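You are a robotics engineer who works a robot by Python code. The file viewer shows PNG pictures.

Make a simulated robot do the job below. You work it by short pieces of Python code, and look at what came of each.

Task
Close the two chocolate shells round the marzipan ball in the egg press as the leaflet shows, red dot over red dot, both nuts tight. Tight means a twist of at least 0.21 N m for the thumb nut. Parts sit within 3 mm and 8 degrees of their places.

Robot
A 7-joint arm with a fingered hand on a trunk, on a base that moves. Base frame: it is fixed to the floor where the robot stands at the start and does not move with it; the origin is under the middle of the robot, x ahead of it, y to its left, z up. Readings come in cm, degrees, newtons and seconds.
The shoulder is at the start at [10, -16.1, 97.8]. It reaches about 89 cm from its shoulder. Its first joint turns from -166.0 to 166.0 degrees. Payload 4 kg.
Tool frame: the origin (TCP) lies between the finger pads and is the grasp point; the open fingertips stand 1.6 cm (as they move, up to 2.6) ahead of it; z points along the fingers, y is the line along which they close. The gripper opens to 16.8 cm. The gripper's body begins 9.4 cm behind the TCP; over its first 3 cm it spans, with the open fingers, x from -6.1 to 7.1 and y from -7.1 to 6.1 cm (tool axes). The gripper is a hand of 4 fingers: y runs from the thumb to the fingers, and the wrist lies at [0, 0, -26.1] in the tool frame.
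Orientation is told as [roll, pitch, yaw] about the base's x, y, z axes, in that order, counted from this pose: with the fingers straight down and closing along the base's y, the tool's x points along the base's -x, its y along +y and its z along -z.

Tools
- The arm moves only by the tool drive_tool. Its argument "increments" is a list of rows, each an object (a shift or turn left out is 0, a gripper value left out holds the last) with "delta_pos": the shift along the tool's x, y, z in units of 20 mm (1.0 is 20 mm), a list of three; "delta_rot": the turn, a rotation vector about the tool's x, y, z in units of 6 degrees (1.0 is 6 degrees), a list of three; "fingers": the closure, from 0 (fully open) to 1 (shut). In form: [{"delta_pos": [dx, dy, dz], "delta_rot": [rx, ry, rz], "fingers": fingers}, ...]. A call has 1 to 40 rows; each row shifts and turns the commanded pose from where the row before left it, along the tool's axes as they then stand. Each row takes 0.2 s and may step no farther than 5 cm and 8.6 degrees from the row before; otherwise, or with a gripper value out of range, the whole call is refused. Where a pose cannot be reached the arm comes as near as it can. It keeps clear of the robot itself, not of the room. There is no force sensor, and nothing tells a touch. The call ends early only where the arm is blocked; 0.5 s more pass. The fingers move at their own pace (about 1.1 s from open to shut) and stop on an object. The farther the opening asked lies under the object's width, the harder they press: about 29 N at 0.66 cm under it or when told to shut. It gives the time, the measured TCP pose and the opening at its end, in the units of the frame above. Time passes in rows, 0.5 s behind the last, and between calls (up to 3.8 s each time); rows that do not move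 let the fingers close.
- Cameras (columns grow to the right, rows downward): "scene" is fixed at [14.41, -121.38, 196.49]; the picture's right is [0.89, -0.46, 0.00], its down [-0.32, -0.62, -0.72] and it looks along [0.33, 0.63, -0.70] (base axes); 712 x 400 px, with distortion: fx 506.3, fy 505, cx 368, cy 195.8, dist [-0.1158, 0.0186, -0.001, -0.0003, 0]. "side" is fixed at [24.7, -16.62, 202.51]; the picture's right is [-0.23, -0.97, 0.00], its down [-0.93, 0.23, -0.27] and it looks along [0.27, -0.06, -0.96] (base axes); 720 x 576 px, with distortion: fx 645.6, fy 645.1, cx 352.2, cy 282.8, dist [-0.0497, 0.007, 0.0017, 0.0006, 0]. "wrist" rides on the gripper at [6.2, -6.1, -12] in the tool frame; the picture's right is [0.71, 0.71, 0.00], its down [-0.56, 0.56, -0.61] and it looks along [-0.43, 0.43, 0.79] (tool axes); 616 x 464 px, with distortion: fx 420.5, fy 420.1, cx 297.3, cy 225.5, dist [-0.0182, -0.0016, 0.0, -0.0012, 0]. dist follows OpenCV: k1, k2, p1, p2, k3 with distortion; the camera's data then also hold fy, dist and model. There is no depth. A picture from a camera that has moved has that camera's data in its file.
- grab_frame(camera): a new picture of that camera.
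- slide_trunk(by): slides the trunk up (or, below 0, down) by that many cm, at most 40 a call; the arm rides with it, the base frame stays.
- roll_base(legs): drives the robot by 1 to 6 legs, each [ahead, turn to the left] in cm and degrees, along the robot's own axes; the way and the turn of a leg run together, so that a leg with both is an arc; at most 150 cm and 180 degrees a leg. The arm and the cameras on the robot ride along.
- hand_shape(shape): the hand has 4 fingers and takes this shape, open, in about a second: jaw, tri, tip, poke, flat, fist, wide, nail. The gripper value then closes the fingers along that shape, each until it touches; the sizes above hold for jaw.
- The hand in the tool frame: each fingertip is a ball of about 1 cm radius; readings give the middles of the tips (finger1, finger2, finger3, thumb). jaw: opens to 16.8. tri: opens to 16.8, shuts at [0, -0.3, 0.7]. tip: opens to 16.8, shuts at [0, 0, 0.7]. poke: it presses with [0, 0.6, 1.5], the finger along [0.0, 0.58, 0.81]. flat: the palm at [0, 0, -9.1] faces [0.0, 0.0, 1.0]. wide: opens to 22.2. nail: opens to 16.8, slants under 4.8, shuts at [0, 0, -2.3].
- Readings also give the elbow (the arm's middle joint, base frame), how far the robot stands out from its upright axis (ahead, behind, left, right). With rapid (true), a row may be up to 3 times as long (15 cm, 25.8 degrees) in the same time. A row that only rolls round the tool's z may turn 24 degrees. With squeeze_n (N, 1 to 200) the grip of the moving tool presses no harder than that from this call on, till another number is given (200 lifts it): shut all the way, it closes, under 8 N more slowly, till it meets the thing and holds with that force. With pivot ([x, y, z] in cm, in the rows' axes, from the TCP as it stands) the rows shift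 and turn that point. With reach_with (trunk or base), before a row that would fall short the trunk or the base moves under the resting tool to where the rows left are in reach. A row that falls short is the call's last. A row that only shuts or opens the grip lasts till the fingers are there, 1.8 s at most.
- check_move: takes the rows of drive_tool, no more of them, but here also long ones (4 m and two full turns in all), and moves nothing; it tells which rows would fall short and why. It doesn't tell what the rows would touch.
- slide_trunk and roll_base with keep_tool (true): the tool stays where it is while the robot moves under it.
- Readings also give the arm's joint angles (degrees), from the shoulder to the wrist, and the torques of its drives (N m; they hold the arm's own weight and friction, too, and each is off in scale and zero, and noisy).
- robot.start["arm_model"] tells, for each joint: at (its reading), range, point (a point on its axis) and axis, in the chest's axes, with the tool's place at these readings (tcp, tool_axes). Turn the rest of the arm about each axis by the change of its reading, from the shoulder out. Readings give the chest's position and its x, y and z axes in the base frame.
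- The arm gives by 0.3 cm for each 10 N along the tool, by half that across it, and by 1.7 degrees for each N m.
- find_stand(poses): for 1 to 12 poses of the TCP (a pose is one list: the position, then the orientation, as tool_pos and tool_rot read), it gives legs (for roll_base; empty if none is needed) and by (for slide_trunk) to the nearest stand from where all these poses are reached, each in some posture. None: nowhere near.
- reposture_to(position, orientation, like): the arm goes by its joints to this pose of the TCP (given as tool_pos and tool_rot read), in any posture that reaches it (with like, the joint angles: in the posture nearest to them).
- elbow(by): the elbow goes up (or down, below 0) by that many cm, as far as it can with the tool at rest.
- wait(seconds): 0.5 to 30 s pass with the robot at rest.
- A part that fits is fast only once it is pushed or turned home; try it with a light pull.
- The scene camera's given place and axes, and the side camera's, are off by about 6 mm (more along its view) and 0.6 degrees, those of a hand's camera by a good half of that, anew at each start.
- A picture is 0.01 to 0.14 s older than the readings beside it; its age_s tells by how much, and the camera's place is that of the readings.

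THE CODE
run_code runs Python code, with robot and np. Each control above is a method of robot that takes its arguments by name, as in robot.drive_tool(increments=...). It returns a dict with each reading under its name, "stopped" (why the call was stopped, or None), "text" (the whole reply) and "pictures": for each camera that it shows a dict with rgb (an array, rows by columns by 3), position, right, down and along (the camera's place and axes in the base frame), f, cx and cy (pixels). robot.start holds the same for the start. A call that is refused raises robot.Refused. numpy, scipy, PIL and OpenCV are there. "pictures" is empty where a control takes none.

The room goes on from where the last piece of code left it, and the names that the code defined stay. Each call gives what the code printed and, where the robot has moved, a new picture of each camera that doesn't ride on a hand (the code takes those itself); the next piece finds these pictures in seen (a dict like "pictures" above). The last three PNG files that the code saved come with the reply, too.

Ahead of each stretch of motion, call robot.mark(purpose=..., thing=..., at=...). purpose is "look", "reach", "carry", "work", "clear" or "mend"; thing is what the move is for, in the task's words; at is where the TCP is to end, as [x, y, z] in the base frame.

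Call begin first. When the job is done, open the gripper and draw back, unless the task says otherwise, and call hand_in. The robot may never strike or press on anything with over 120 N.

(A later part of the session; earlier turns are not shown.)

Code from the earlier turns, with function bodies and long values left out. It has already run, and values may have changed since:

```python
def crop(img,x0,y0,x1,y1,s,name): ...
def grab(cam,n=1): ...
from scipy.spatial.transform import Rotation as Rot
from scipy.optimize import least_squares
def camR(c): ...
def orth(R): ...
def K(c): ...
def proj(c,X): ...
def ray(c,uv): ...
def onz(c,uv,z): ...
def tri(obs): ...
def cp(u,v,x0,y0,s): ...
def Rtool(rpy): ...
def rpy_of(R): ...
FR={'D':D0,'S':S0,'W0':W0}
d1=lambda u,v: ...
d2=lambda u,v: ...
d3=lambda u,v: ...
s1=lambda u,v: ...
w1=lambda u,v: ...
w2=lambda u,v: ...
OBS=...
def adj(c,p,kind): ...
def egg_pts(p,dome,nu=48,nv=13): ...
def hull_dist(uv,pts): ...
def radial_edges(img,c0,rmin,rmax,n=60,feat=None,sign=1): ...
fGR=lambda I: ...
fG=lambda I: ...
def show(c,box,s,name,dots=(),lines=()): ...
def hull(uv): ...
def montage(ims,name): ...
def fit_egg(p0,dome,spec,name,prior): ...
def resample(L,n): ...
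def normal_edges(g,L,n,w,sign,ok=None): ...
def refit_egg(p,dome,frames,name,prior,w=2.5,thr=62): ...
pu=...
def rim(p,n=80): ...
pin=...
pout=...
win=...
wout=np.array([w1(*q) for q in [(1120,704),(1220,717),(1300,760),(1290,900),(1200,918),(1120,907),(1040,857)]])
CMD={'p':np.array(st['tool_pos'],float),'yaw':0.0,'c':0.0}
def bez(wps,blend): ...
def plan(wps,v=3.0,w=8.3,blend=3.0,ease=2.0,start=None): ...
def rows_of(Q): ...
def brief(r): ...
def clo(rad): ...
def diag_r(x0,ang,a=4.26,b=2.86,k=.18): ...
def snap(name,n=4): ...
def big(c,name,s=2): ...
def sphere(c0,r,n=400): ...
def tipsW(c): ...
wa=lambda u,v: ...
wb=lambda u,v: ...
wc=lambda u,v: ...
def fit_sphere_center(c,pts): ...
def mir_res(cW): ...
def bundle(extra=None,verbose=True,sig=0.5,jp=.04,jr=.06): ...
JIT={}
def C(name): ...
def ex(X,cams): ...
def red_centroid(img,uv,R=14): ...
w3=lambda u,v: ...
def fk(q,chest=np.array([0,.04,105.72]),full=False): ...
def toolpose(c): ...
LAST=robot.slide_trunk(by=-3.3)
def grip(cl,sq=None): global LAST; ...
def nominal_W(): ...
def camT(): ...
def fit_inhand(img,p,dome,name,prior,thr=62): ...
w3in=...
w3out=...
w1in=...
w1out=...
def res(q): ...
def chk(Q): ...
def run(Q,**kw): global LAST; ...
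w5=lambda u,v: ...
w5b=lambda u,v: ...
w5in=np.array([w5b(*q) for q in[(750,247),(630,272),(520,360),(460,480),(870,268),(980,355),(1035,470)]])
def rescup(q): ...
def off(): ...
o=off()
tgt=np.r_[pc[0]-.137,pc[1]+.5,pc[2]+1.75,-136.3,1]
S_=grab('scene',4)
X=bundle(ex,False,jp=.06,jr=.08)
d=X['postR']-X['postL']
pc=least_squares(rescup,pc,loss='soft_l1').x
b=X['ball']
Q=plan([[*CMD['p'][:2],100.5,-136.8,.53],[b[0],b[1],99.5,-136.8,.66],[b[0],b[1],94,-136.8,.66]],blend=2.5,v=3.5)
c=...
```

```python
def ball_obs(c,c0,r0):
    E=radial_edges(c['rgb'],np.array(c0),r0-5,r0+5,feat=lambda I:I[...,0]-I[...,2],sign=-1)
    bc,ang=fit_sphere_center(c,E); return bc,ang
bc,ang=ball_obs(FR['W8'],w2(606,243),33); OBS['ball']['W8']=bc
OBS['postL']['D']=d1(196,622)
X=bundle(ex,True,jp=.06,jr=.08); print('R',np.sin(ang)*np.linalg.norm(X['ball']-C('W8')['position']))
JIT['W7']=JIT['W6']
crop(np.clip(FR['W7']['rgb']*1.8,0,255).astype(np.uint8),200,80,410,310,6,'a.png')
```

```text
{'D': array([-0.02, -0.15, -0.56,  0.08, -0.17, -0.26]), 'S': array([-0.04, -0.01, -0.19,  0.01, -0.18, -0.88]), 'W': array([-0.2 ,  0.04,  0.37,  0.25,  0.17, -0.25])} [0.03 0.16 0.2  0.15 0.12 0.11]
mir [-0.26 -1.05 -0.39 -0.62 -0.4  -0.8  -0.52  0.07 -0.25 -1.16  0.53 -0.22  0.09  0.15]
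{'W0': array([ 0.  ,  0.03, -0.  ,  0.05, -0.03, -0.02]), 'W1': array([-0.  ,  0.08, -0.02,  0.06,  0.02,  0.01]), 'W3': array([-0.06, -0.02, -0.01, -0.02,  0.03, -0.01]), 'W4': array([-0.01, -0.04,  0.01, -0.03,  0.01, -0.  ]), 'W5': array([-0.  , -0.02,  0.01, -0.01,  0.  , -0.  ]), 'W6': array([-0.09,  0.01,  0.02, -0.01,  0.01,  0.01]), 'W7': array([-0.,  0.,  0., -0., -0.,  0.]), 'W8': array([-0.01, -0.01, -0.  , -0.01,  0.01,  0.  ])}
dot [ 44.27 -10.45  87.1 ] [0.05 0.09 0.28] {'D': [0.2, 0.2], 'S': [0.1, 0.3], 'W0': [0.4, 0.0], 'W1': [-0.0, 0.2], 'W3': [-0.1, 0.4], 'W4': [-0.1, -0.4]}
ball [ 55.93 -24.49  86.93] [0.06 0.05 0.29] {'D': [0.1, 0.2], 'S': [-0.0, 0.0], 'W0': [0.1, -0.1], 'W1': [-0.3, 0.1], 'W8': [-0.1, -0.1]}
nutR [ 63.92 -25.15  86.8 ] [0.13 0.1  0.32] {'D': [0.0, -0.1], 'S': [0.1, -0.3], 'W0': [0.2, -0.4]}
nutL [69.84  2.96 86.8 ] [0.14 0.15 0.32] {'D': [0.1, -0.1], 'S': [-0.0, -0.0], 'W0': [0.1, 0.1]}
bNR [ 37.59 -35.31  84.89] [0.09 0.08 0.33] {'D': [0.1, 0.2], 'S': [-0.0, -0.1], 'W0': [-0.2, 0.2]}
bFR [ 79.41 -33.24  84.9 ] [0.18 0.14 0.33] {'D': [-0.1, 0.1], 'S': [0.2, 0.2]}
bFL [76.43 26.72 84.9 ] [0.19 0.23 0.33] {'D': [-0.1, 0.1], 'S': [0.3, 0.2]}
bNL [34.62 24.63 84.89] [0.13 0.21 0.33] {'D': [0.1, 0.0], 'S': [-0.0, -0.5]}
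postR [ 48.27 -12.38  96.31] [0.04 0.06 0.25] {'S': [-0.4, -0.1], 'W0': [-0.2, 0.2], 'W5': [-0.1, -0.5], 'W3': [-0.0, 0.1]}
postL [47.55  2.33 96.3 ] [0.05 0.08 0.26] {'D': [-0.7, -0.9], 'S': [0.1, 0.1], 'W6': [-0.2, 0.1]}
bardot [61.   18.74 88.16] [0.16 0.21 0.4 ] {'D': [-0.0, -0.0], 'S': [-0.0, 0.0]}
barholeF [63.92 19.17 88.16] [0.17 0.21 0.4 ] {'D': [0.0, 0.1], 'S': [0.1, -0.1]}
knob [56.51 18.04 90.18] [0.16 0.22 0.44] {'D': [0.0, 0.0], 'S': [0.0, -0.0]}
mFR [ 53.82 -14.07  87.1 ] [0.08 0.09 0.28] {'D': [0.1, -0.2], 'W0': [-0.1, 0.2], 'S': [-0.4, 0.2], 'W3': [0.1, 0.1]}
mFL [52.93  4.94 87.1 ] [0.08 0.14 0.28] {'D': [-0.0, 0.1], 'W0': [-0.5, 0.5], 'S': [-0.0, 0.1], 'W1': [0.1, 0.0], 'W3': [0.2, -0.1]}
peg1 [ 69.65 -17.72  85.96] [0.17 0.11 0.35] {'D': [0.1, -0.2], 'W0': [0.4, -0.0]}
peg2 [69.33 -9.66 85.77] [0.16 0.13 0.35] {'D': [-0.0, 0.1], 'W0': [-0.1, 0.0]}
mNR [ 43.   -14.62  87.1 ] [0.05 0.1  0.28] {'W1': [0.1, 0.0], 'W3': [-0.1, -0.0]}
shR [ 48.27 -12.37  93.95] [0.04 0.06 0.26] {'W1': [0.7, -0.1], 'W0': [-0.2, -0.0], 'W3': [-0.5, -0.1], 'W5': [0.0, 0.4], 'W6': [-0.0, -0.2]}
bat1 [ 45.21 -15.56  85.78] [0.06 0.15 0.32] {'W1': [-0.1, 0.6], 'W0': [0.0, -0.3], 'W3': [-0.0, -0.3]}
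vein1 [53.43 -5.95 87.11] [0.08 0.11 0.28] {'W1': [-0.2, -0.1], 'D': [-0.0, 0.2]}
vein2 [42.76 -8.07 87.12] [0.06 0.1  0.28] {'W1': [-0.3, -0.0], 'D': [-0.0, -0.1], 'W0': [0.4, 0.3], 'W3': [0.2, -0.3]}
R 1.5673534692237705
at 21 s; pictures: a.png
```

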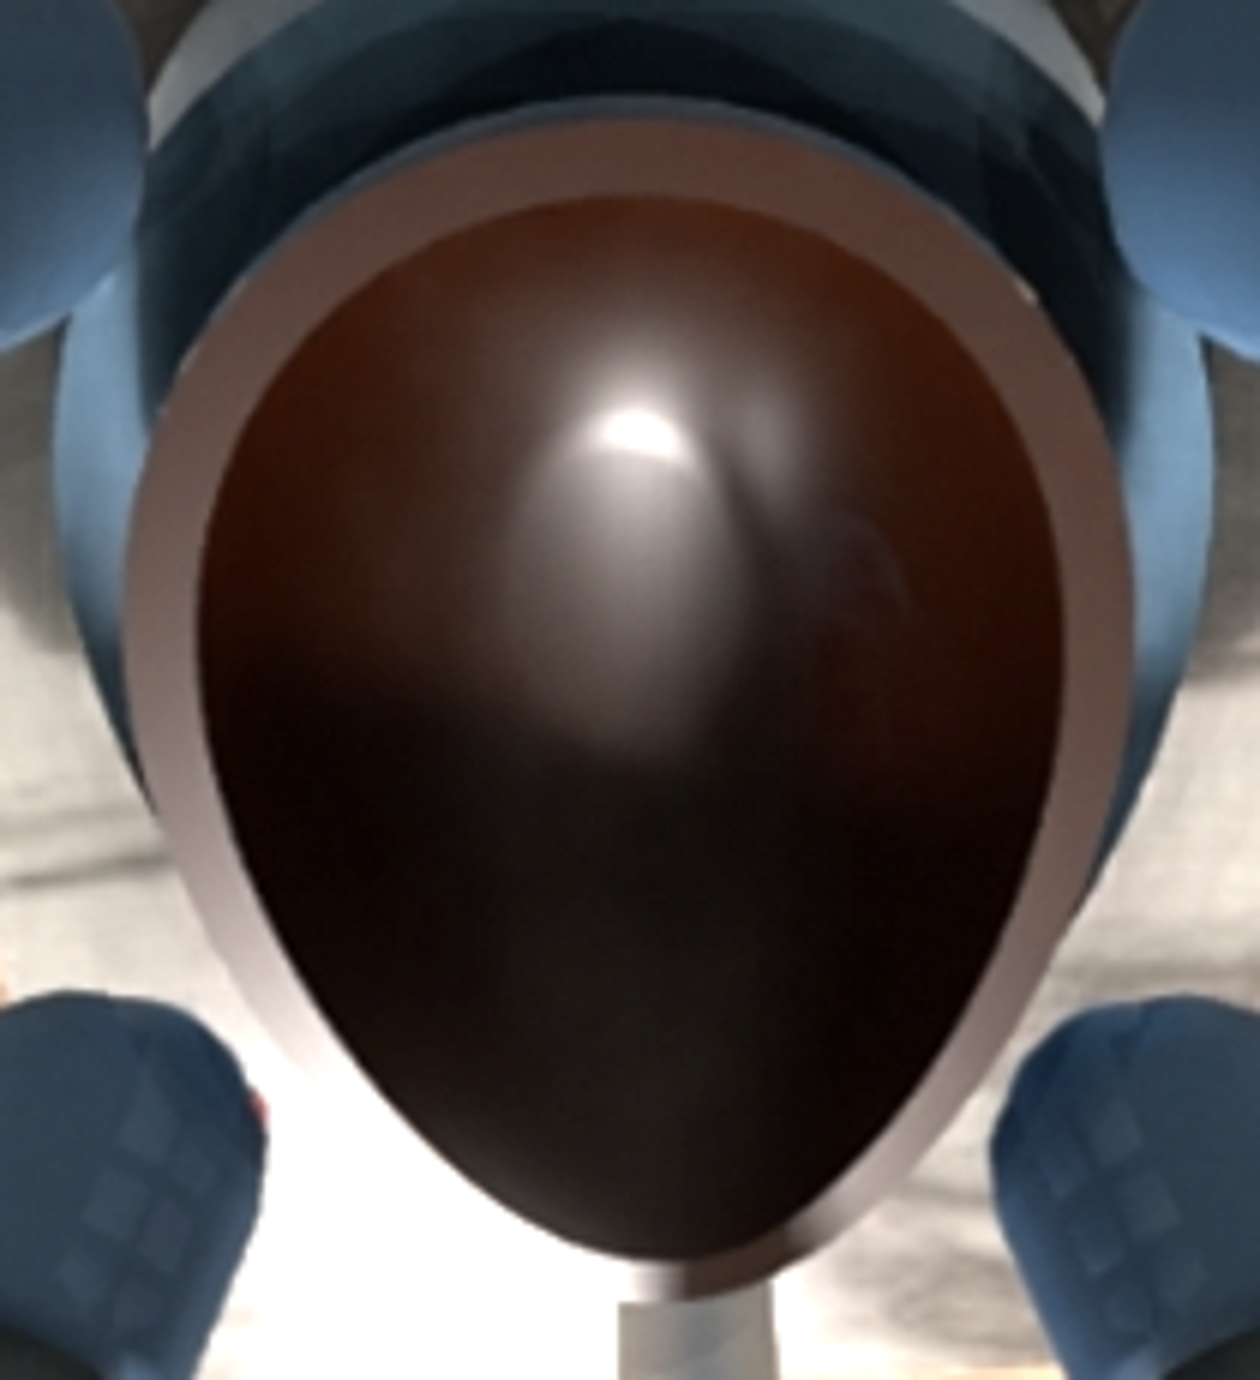

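```python
o=off(); b=X['ball']; tgt=np.r_[b[0],b[1],b[2]+1.4,-136.7,.69]
run(plan([tgt+o],v=1.8)); c=grab('wrist',1); big(c,'b.png',1)
cT=camT(); bc,ang=ball_obs(c,proj(cT,[0,0,1.4])[0],46); pb=cT['position']+ray(cT,bc)[0]*1.567/np.sin(ang); print('ball in tool',pb)
if np.linalg.norm(pb[:2])<.4:
    grip(1.0,4); c=grab('wrist',2); big(c,'a.png')
```

```text
{'stopped': None, 'time': 22.1, 'tool_pos': [55.75, -24.26, 88.34], 'tool_rot': [-0.1, -0.2, -136.6], 'finger_gap': 5.2, 'fingertips': [[3.5, -0.02, 0.66], [-0.02, 3.43, 0.7], [-3.59, 0.04, 0.7], [-0.04, -3.56, 0.7]], 'joint angles': [80.1, -70.6, 39.2, 70.2, 0.2, 70.7, 37.0], 'joint torques': [-0.34, -0.77, -16.41, -5.96, -0.2, -0.11, 0.05]}
cmd [ 55.93 -24.45  88.46] -136.79 0.69 rows 6 | cam-tool [ 55.79 -24.18  88.33] [  -0.05   -0.17 -136.71] chest z 102.51
ball in tool [ 0.33 -0.29  0.59]
at 22 s; pictures: scene, side, b.png
```

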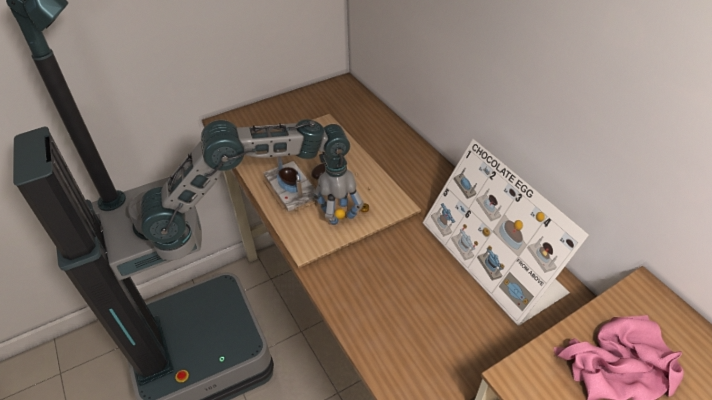

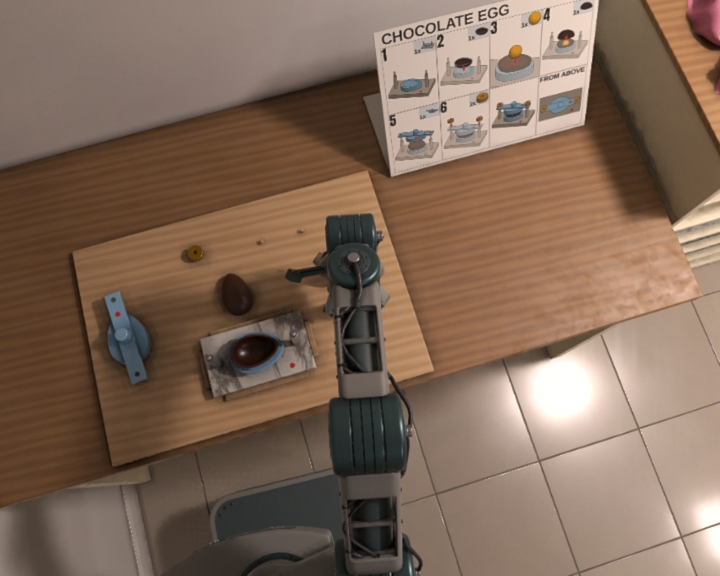

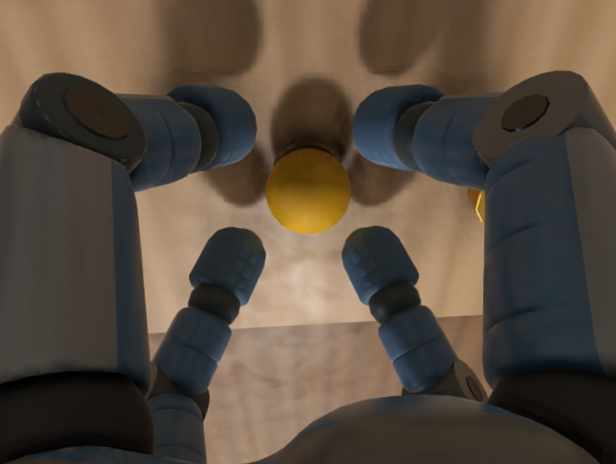

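```python
c=snap('W9'); bc,ang=ball_obs(c,[308,191],42.5); pb=cT['position']+ray(cT,bc)[0]*1.567/np.sin(ang); print('ball in tool',pb,bc)
p,R=toolpose(c); print(R.T@(X['ball']-p), proj(C('W9'),X['ball']))
```

```text
ball in tool [-0.01  0.26  1.32] [307.8  191.18]
[-0.1   0.32  1.4 ] [[307.13 192.48]]
at 22 s; pictures: none, as the robot has not moved
```

```python
def shift_grip(dw,c1,sq,c2=1.0):
    global LAST
    R=Rtool([0,0,CMD['yaw']]); rows=[{'delta_pos':(R.T@np.array(dw)/2).tolist(),'fingers':c1},{'fingers':c2}]
    LAST=robot.drive_tool(increments=rows,squeeze_n=sq); CMD['p']=CMD['p']+dw; CMD['c']=c2; brief(LAST)
shift_grip(np.array([.15,-.22,0]),.73,4)
c=grab('wrist',2); big(c,'a.png'); bc,ang=ball_obs(c,[304,187],42.5); pb=cT['position']+ray(cT,bc)[0]*1.567/np.sin(ang); print('ball in tool',pb,bc, toolpose(c)[0])
# the shell's rim in the cup
def rim3(p,n=100):
    cx,cy,cz,yaw,a,b,k,tx,ty=p; t=np.linspace(0,2*np.pi,n)
    return np.stack([a*np.cos(t),b*np.sin(t)*(1-k*np.cos(t)),0*t],1)@Rot.from_euler('xyz',[tx,ty,yaw],degrees=True).as_matrix().T+[cx,cy,cz]
def inner_edges(f,p,w=4):
    return normal_edges(FR[f]['rgb'].astype(float).mean(2),hull(proj(C(f),rim3(p))),80,w,1)
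poses={'W1':np.r_[46.95,-25.85,88.0,84.4,0,0],'W3':np.r_[41.96,-21.0,88.05,87.3,0,0],'W4':np.r_[41.96,-21.0,88.05,87.3,0,0],'W7':np.r_[47.9,-4.9,90.7,-87,0,0]}
shp=np.array([3.85,2.48,.2])
full=lambda q,s:np.r_[q[:4],s,q[4:]]
for it,w in enumerate((5,3,2)):
    E={f:inner_edges(f,full(poses[f],shp),w) for f in poses}
    def res(v):
        s=v[:3]; P_={'W1':v[3:9],'W3':v[9:15],'W4':v[9:15],'W7':v[15:21]}
        return np.r_[np.concatenate([hull_dist(proj(C(f),rim3(full(P_[f],s))),E[f])/.4 for f in P_]),v[7]/.5,v[13]/.5,(v[8]-v[14])/.3,v[8]/2,(v[5]-v[11])/.03,(v[15]-pc[0])/.1,(v[16]-pc[1])/.15]
    v=least_squares(res,np.r_[shp,poses['W1'],poses['W3'],poses['W7']],loss='cauchy').x
    shp=v[:3]; poses={'W1':v[3:9],'W3':v[9:15],'W4':v[9:15],'W7':v[15:21]}
print(shp,poses)
montage([show(FR[f],(200,30,410,310),2,None,[E[f]],[proj(C(f),rim3(full(poses[f],shp)))]) for f in poses],'b.png')
```

```text
{'stopped': None, 'time': 23.7, 'tool_pos': [55.87, -24.58, 88.42], 'tool_rot': [0.0, -0.2, -136.6], 'finger_gap': 2.5, 'fingertips': [[2.28, 0.02, 0.69], [-0.06, 2.23, 0.63], [-2.2, -0.05, 0.71], [0.02, -2.22, 0.65]], 'joint angles': [79.8, -69.9, 39.5, 69.6, 0.2, 70.9, 36.6], 'joint torques': [-0.86, -0.33, -15.52, -5.93, -0.15, -0.25, 0.04]}
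ball in tool [-0.1   0.16  1.7 ] [303.96 185.56] [ 55.97 -24.6   88.33]
[3.91 2.46 0.2 ] {'W1': array([ 47.05, -25.89,  88.04,  83.9 ,  -0.09,   1.64]), 'W3': array([ 42.01, -21.12,  88.06,  88.56,  -0.55,   1.42]), 'W4': array([ 42.01, -21.12,  88.06,  88.56,  -0.55,   1.42]), 'W7': array([ 47.83,  -5.02,  90.67, -87.52,  -1.93,  -0.18])}
at 24 s; pictures: scene, side, a.png, b.png
```

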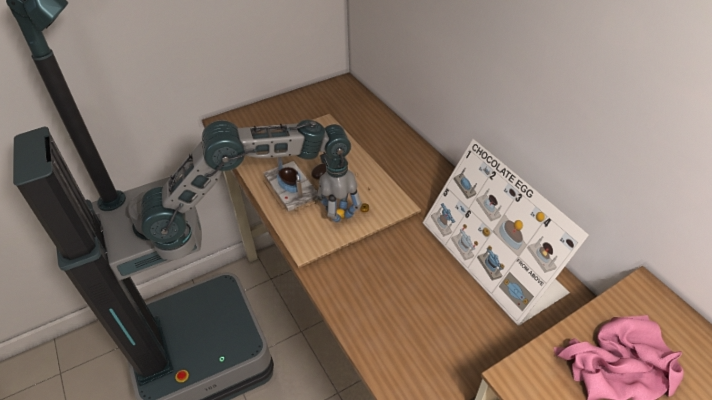

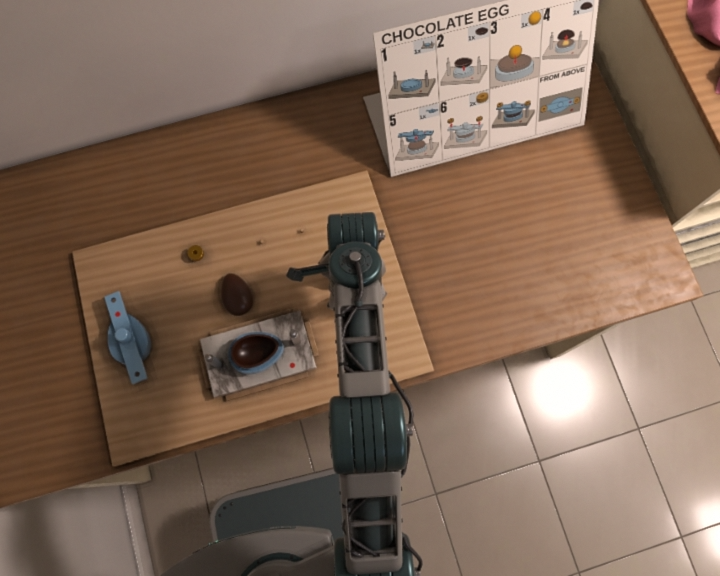

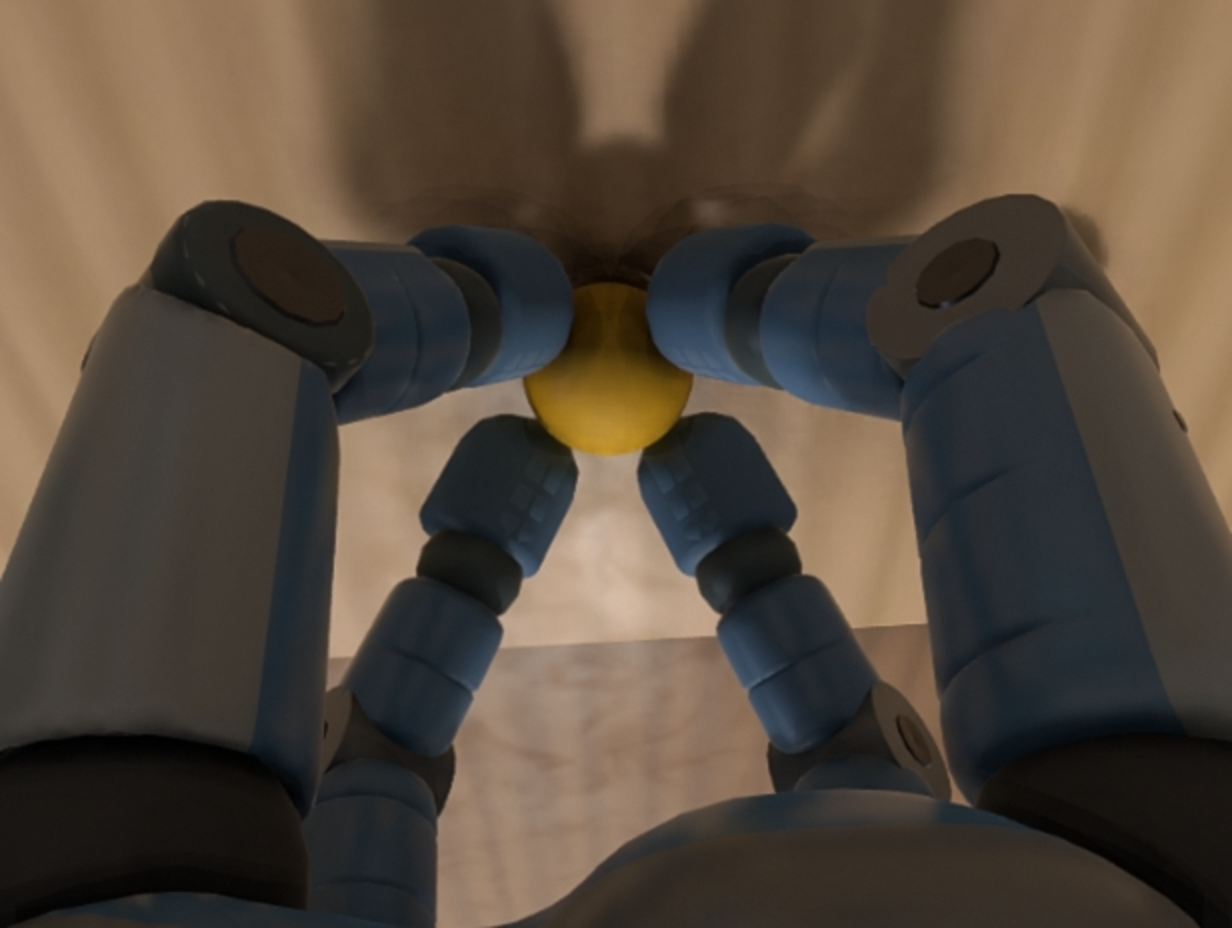

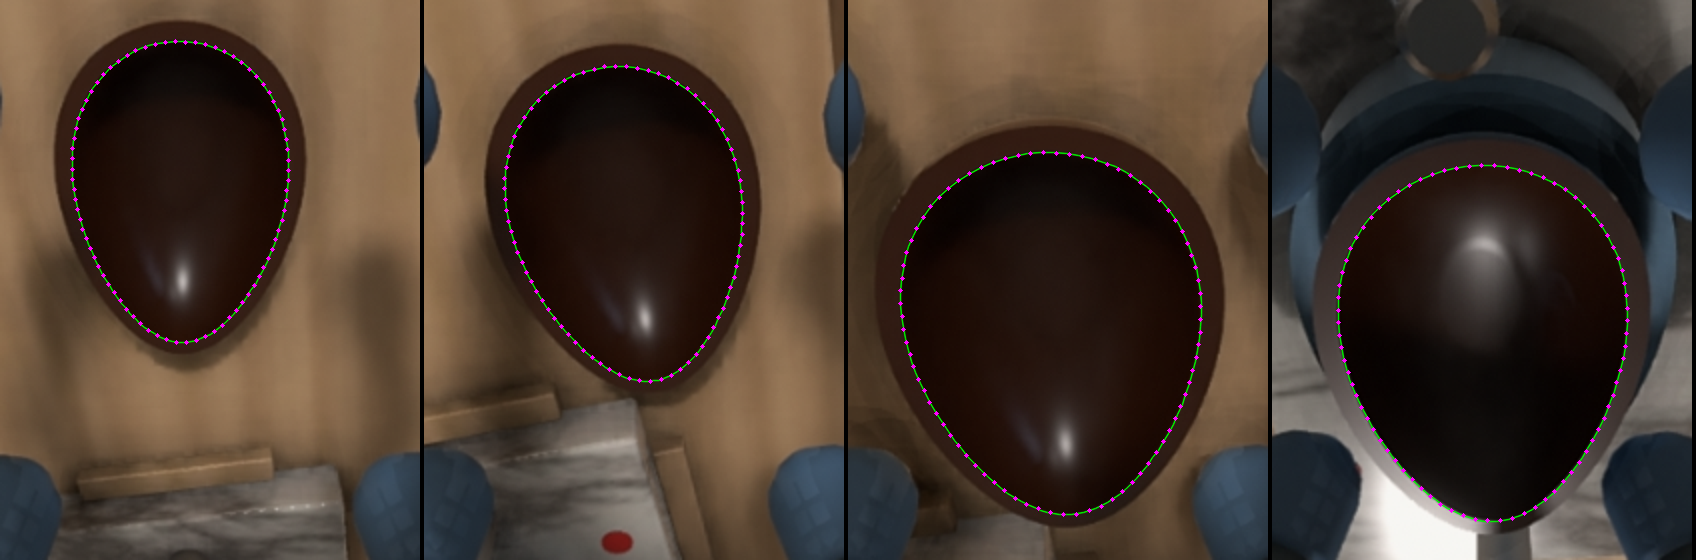

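```python
robot.mark(purpose='carry',thing='marzipan ball',at=[47.8,-4.35,92.45])
run(plan([[*CMD['p'][:2],91.5,CMD['yaw'],1]],v=1.8)); c=grab('wrist',2); big(c,'a.png',1)
bc,ang=ball_obs(c,[304,187],42.5); print(bc,ang)
```

```text
{'stopped': None, 'time': 25.0, 'tool_pos': [56.01, -24.6, 91.49], 'tool_rot': [0.0, -0.2, -136.6], 'finger_gap': 2.58, 'fingertips': [[2.32, -0.05, 0.61], [-0.06, 2.23, 0.63], [-2.2, -0.02, 0.58], [0.02, -2.22, 0.65]], 'joint angles': [79.0, -69.0, 37.9, 65.9, 0.2, 76.3, 36.5], 'joint torques': [-1.4, 0.03, -15.65, -6.52, -0.15, 0.03, 0.01]}
cmd [ 56.08 -24.67  91.5 ] -136.79 1.0 rows 4 | cam-tool [ 55.99 -24.64  91.54] [  -0.11   -0.17 -136.74] chest z 102.46
[303.77 184.8 ] 0.09841593081967676
at 25 s; pictures: scene, side, a.png
```

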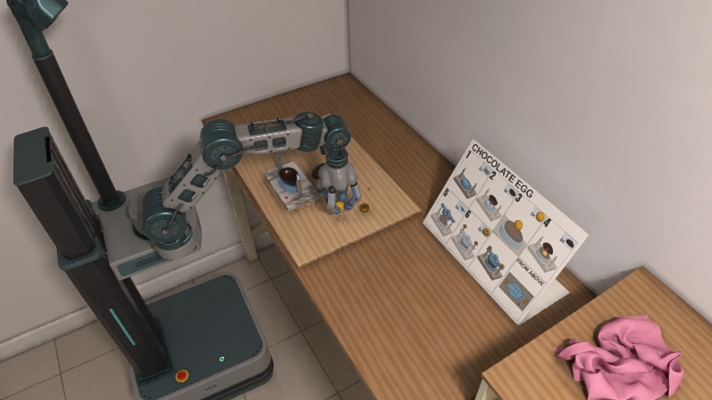

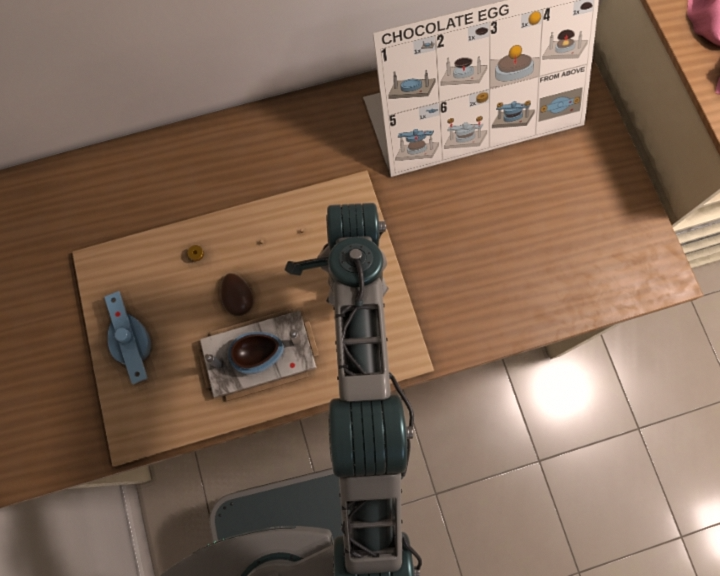

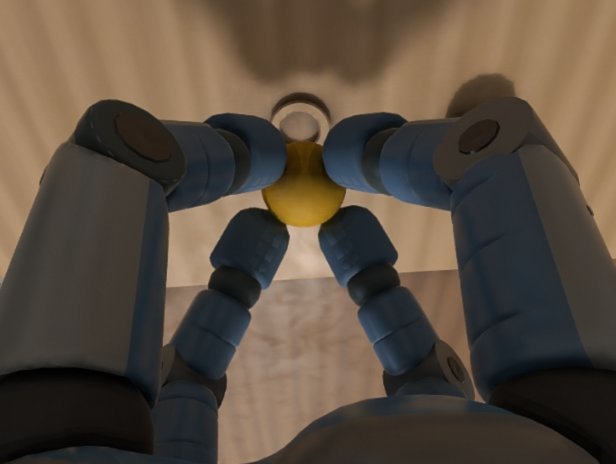

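```python
Q=plan([[*CMD['p'][:2],100,-136.8,1],[47.92,-4.4,100.5,-136.8,1],[47.92,-4.4,92.55,-136.8,1]],blend=3,v=3.2,ease=2.5)
if chk(Q):
    run(Q); c=snap('W10'); big(c,'a.png')
```

```text
14 every row is in reach
{'stopped': None, 'time': 28.2, 'tool_pos': [47.72, -4.48, 92.65], 'tool_rot': [0.0, -0.2, -136.6], 'finger_gap': 2.65, 'fingertips': [[2.21, -0.01, 0.72], [-0.04, 2.12, 0.67], [-2.2, -0.02, 0.58], [-0.06, -2.18, 0.61]], 'joint angles': [75.9, -93.0, 18.4, 93.8, 0.1, 67.8, 63.6], 'joint torques': [-0.43, -0.56, -12.49, -5.87, -0.2, -0.12, 0.0]}
cmd [47.92 -4.4  92.55] -136.8 1.0 rows 14 | cam-tool [47.89 -4.58 92.51] [   0.07   -0.06 -136.69] chest z 102.46
at 28 s; pictures: scene, side, a.png
```

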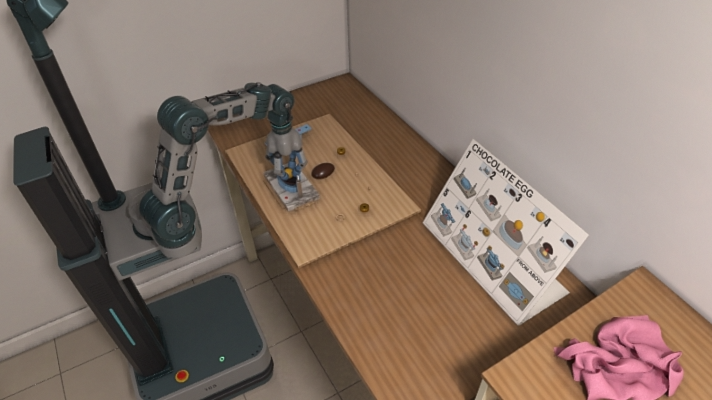

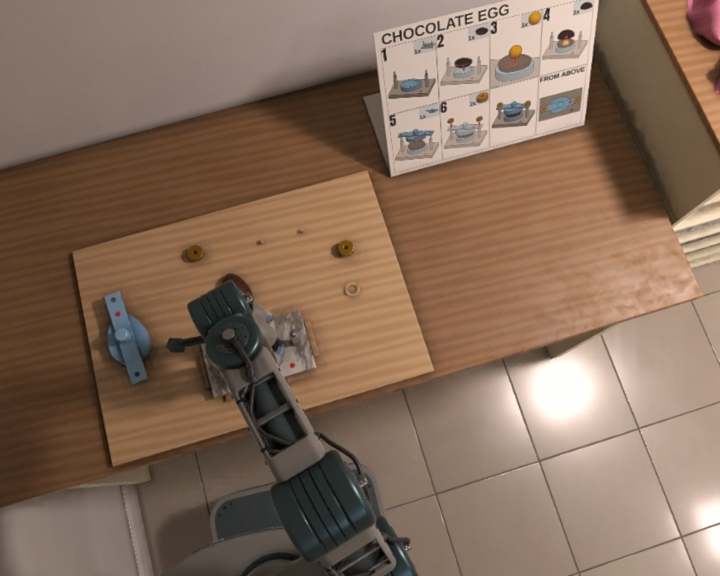

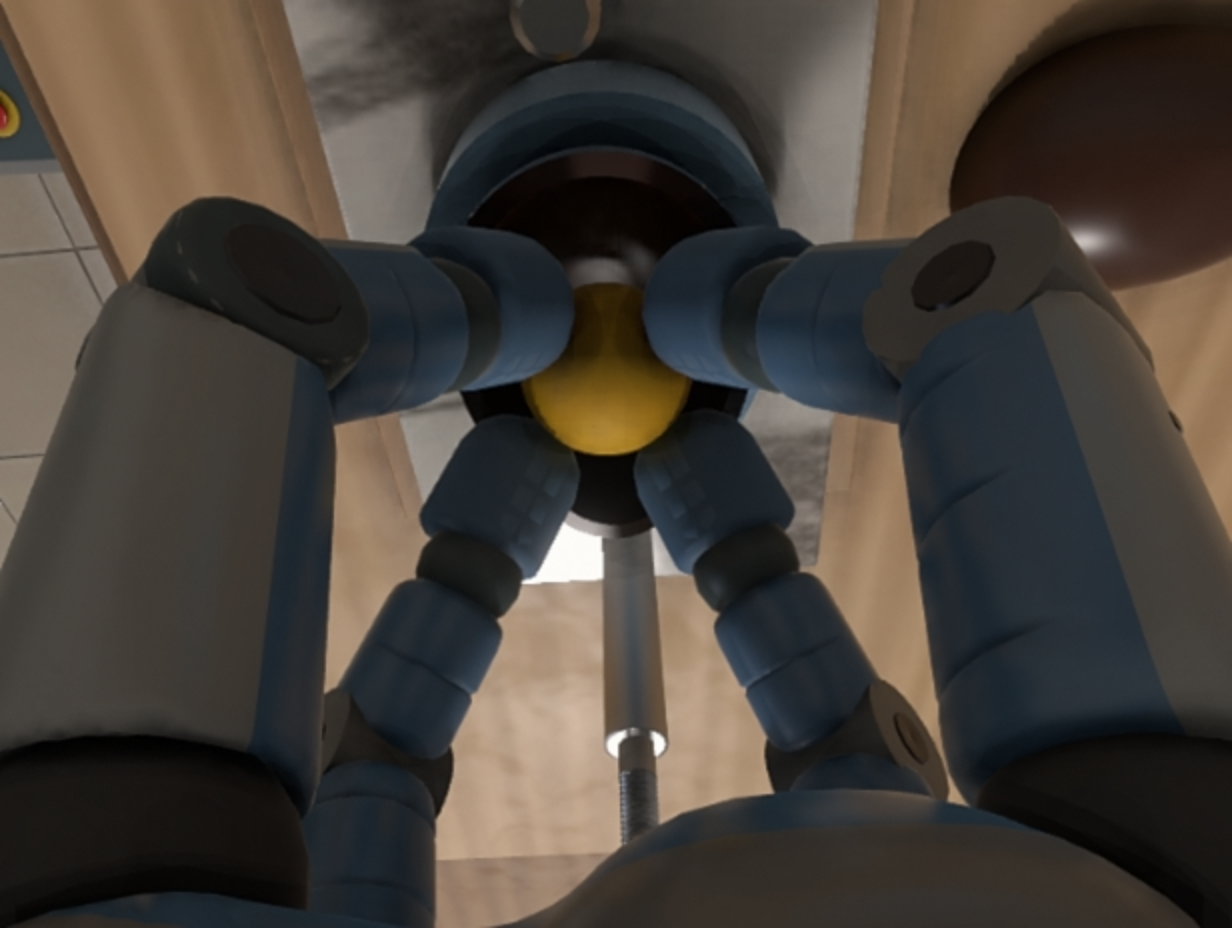

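```python
robot.mark(purpose='clear',thing='marzipan ball',at=[47.9,-4.5,99.0])
grip(.76); c=grab('wrist',2); big(c,'a.png')
pu=refit_egg(np.r_[pu[0]+.75,pu[1],84.95,pu[3],4.28,2.85,.2,2.85],1,['D','S','W0','W10'],'b.png',lambda p:[(p[7]-p[5])/.1,(p[6]-.2)/.01,(p[4]-4.28)/.03,(p[5]-2.85)/.03],w=4); print(pu)
print(onz(C('W10'),[w2(914,5),w2(897,190),w2(850,488)],85.8), onz(C('W10'),[w2(876,5),w2(818,560)],87.1))
```

```text
{'stopped': None, 'time': 29.3, 'tool_pos': [47.72, -4.48, 92.68], 'tool_rot': [0.0, -0.2, -136.6], 'finger_gap': 4.04, 'fingertips': [[2.92, 0.0, 0.72], [0.07, 2.89, 0.61], [-2.9, 0.03, 0.62], [-0.04, -2.91, 0.53]], 'joint angles': [75.9, -93.0, 18.4, 93.8, 0.1, 67.8, 63.6], 'joint torques': [-0.77, -0.29, -12.14, -6.05, -0.11, -0.06, 0.01]}
[60.37 -2.82 85.17 10.75  4.3   2.84  0.15  2.92]
[[ 54.18   0.42  85.8 ]
 [ 54.52  -3.36  85.8 ]
 [ 54.81 -12.22  85.8 ]] [[ 53.03   0.68  87.1 ]
 [ 53.82 -13.82  87.1 ]]
at 29 s; pictures: scene, side, a.png, b.png
```

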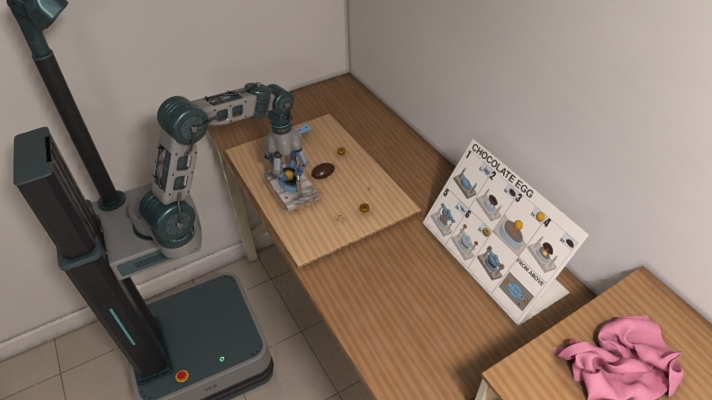

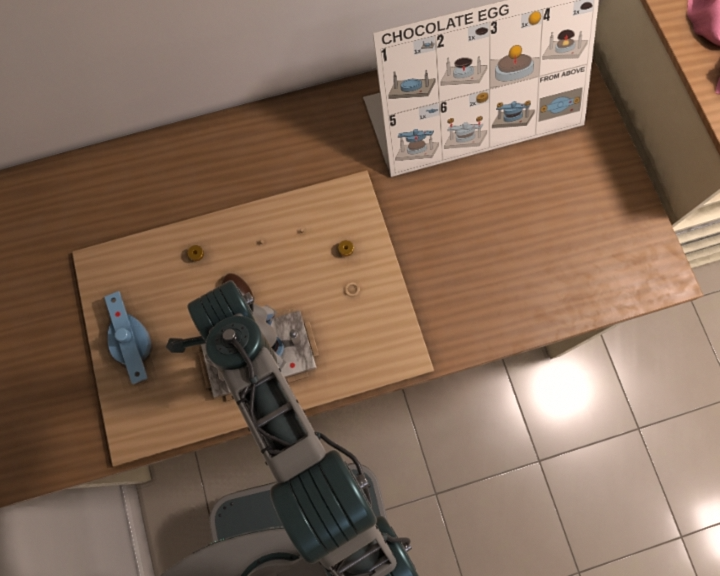

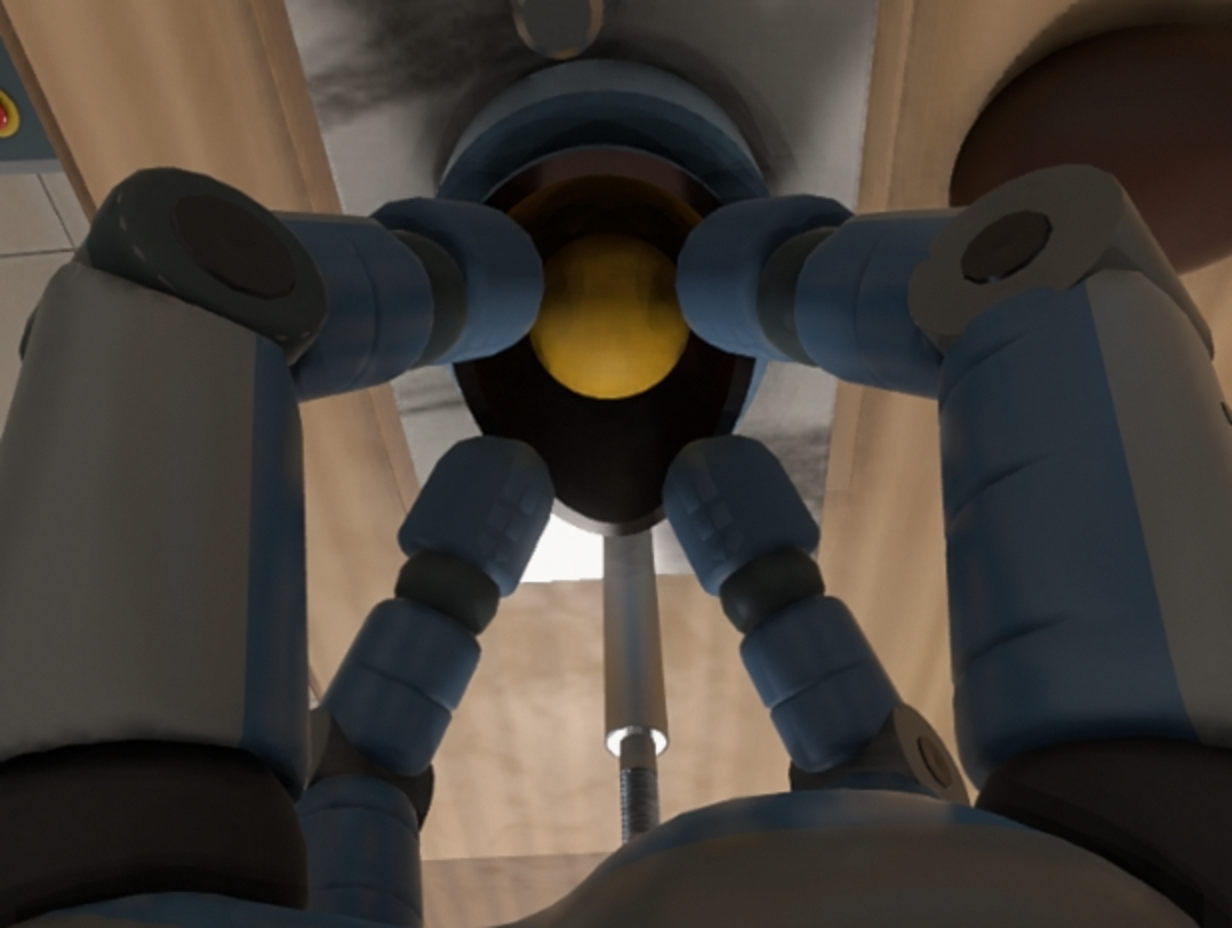

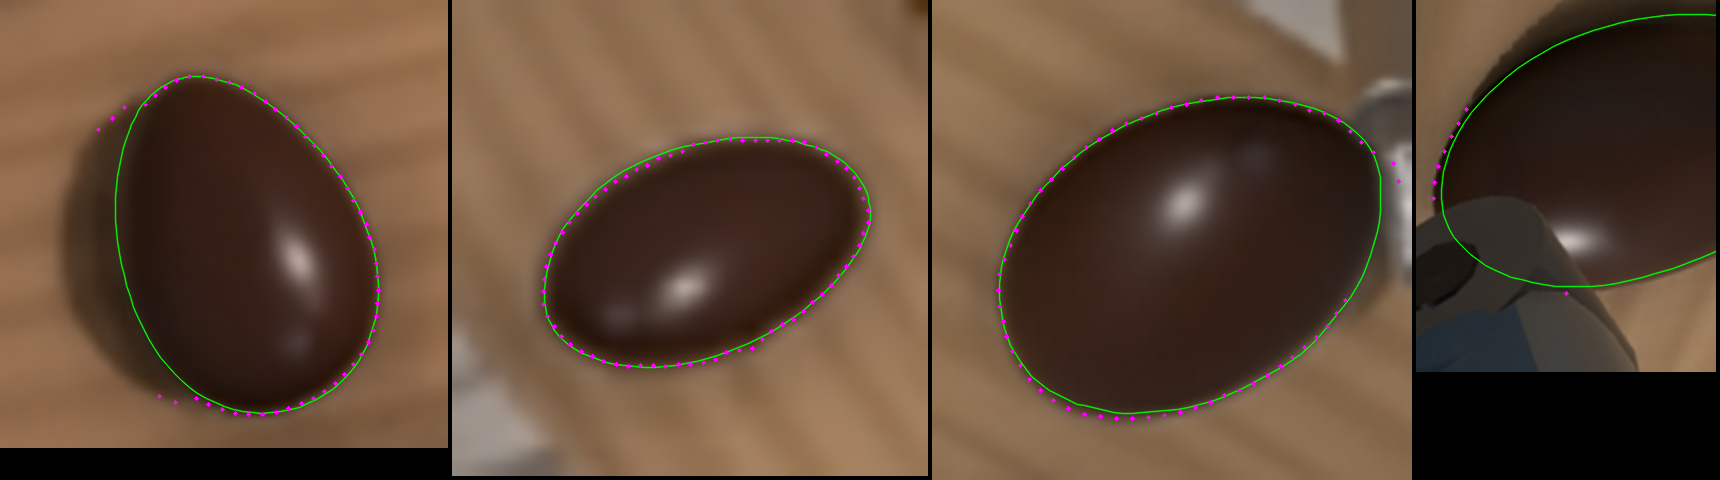

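```python
u=np.array([np.cos(np.radians(pu[3])),np.sin(np.radians(pu[3]))]); g=pu[:2]-.5*u-[.05,0]; ps=pu[3]-135
Q=plan([[47.92,-4.4,97.5,-136.8,.76],[g[0],g[1],97.5,ps,.56],[g[0],g[1],92.3,ps,.53]],blend=3.5,v=3)
if chk(Q):
    robot.mark(purpose='reach',thing='upper chocolate shell',at=[float(g[0]),float(g[1]),86.85])
    run(Q); c=snap('W11'); big(c,'a.png')
    D5=grab('side',4); S5=grab('scene',4); crop(D5['rgb'],190,295,330,405,9,'b.png'); crop(S5['rgb'],250,120,360,215,11,'c.png')
```

```text
9 every row is in reach
{'stopped': None, 'time': 31.5, 'tool_pos': [59.54, -2.93, 92.39], 'tool_rot': [0.2, -0.2, -124.0], 'finger_gap': 7.84, 'fingertips': [[4.84, -0.02, 0.74], [0.07, 4.79, 0.67], [-4.81, -0.02, 0.59], [0.0, -4.97, 0.59]], 'joint angles': [59.4, -73.9, 34.7, 69.5, 0.9, 75.7, 47.6], 'joint torques': [-0.81, 0.21, -14.91, -6.52, -0.05, -0.13, -0.03]}
cmd [59.83 -2.92 92.3 ] -124.25 0.53 rows 9 | cam-tool [59.6  -2.81 92.38] [   0.12   -0.23 -124.03] chest z 102.36
at 32 s; pictures: scene, side, a.png, b.png, c.png
```

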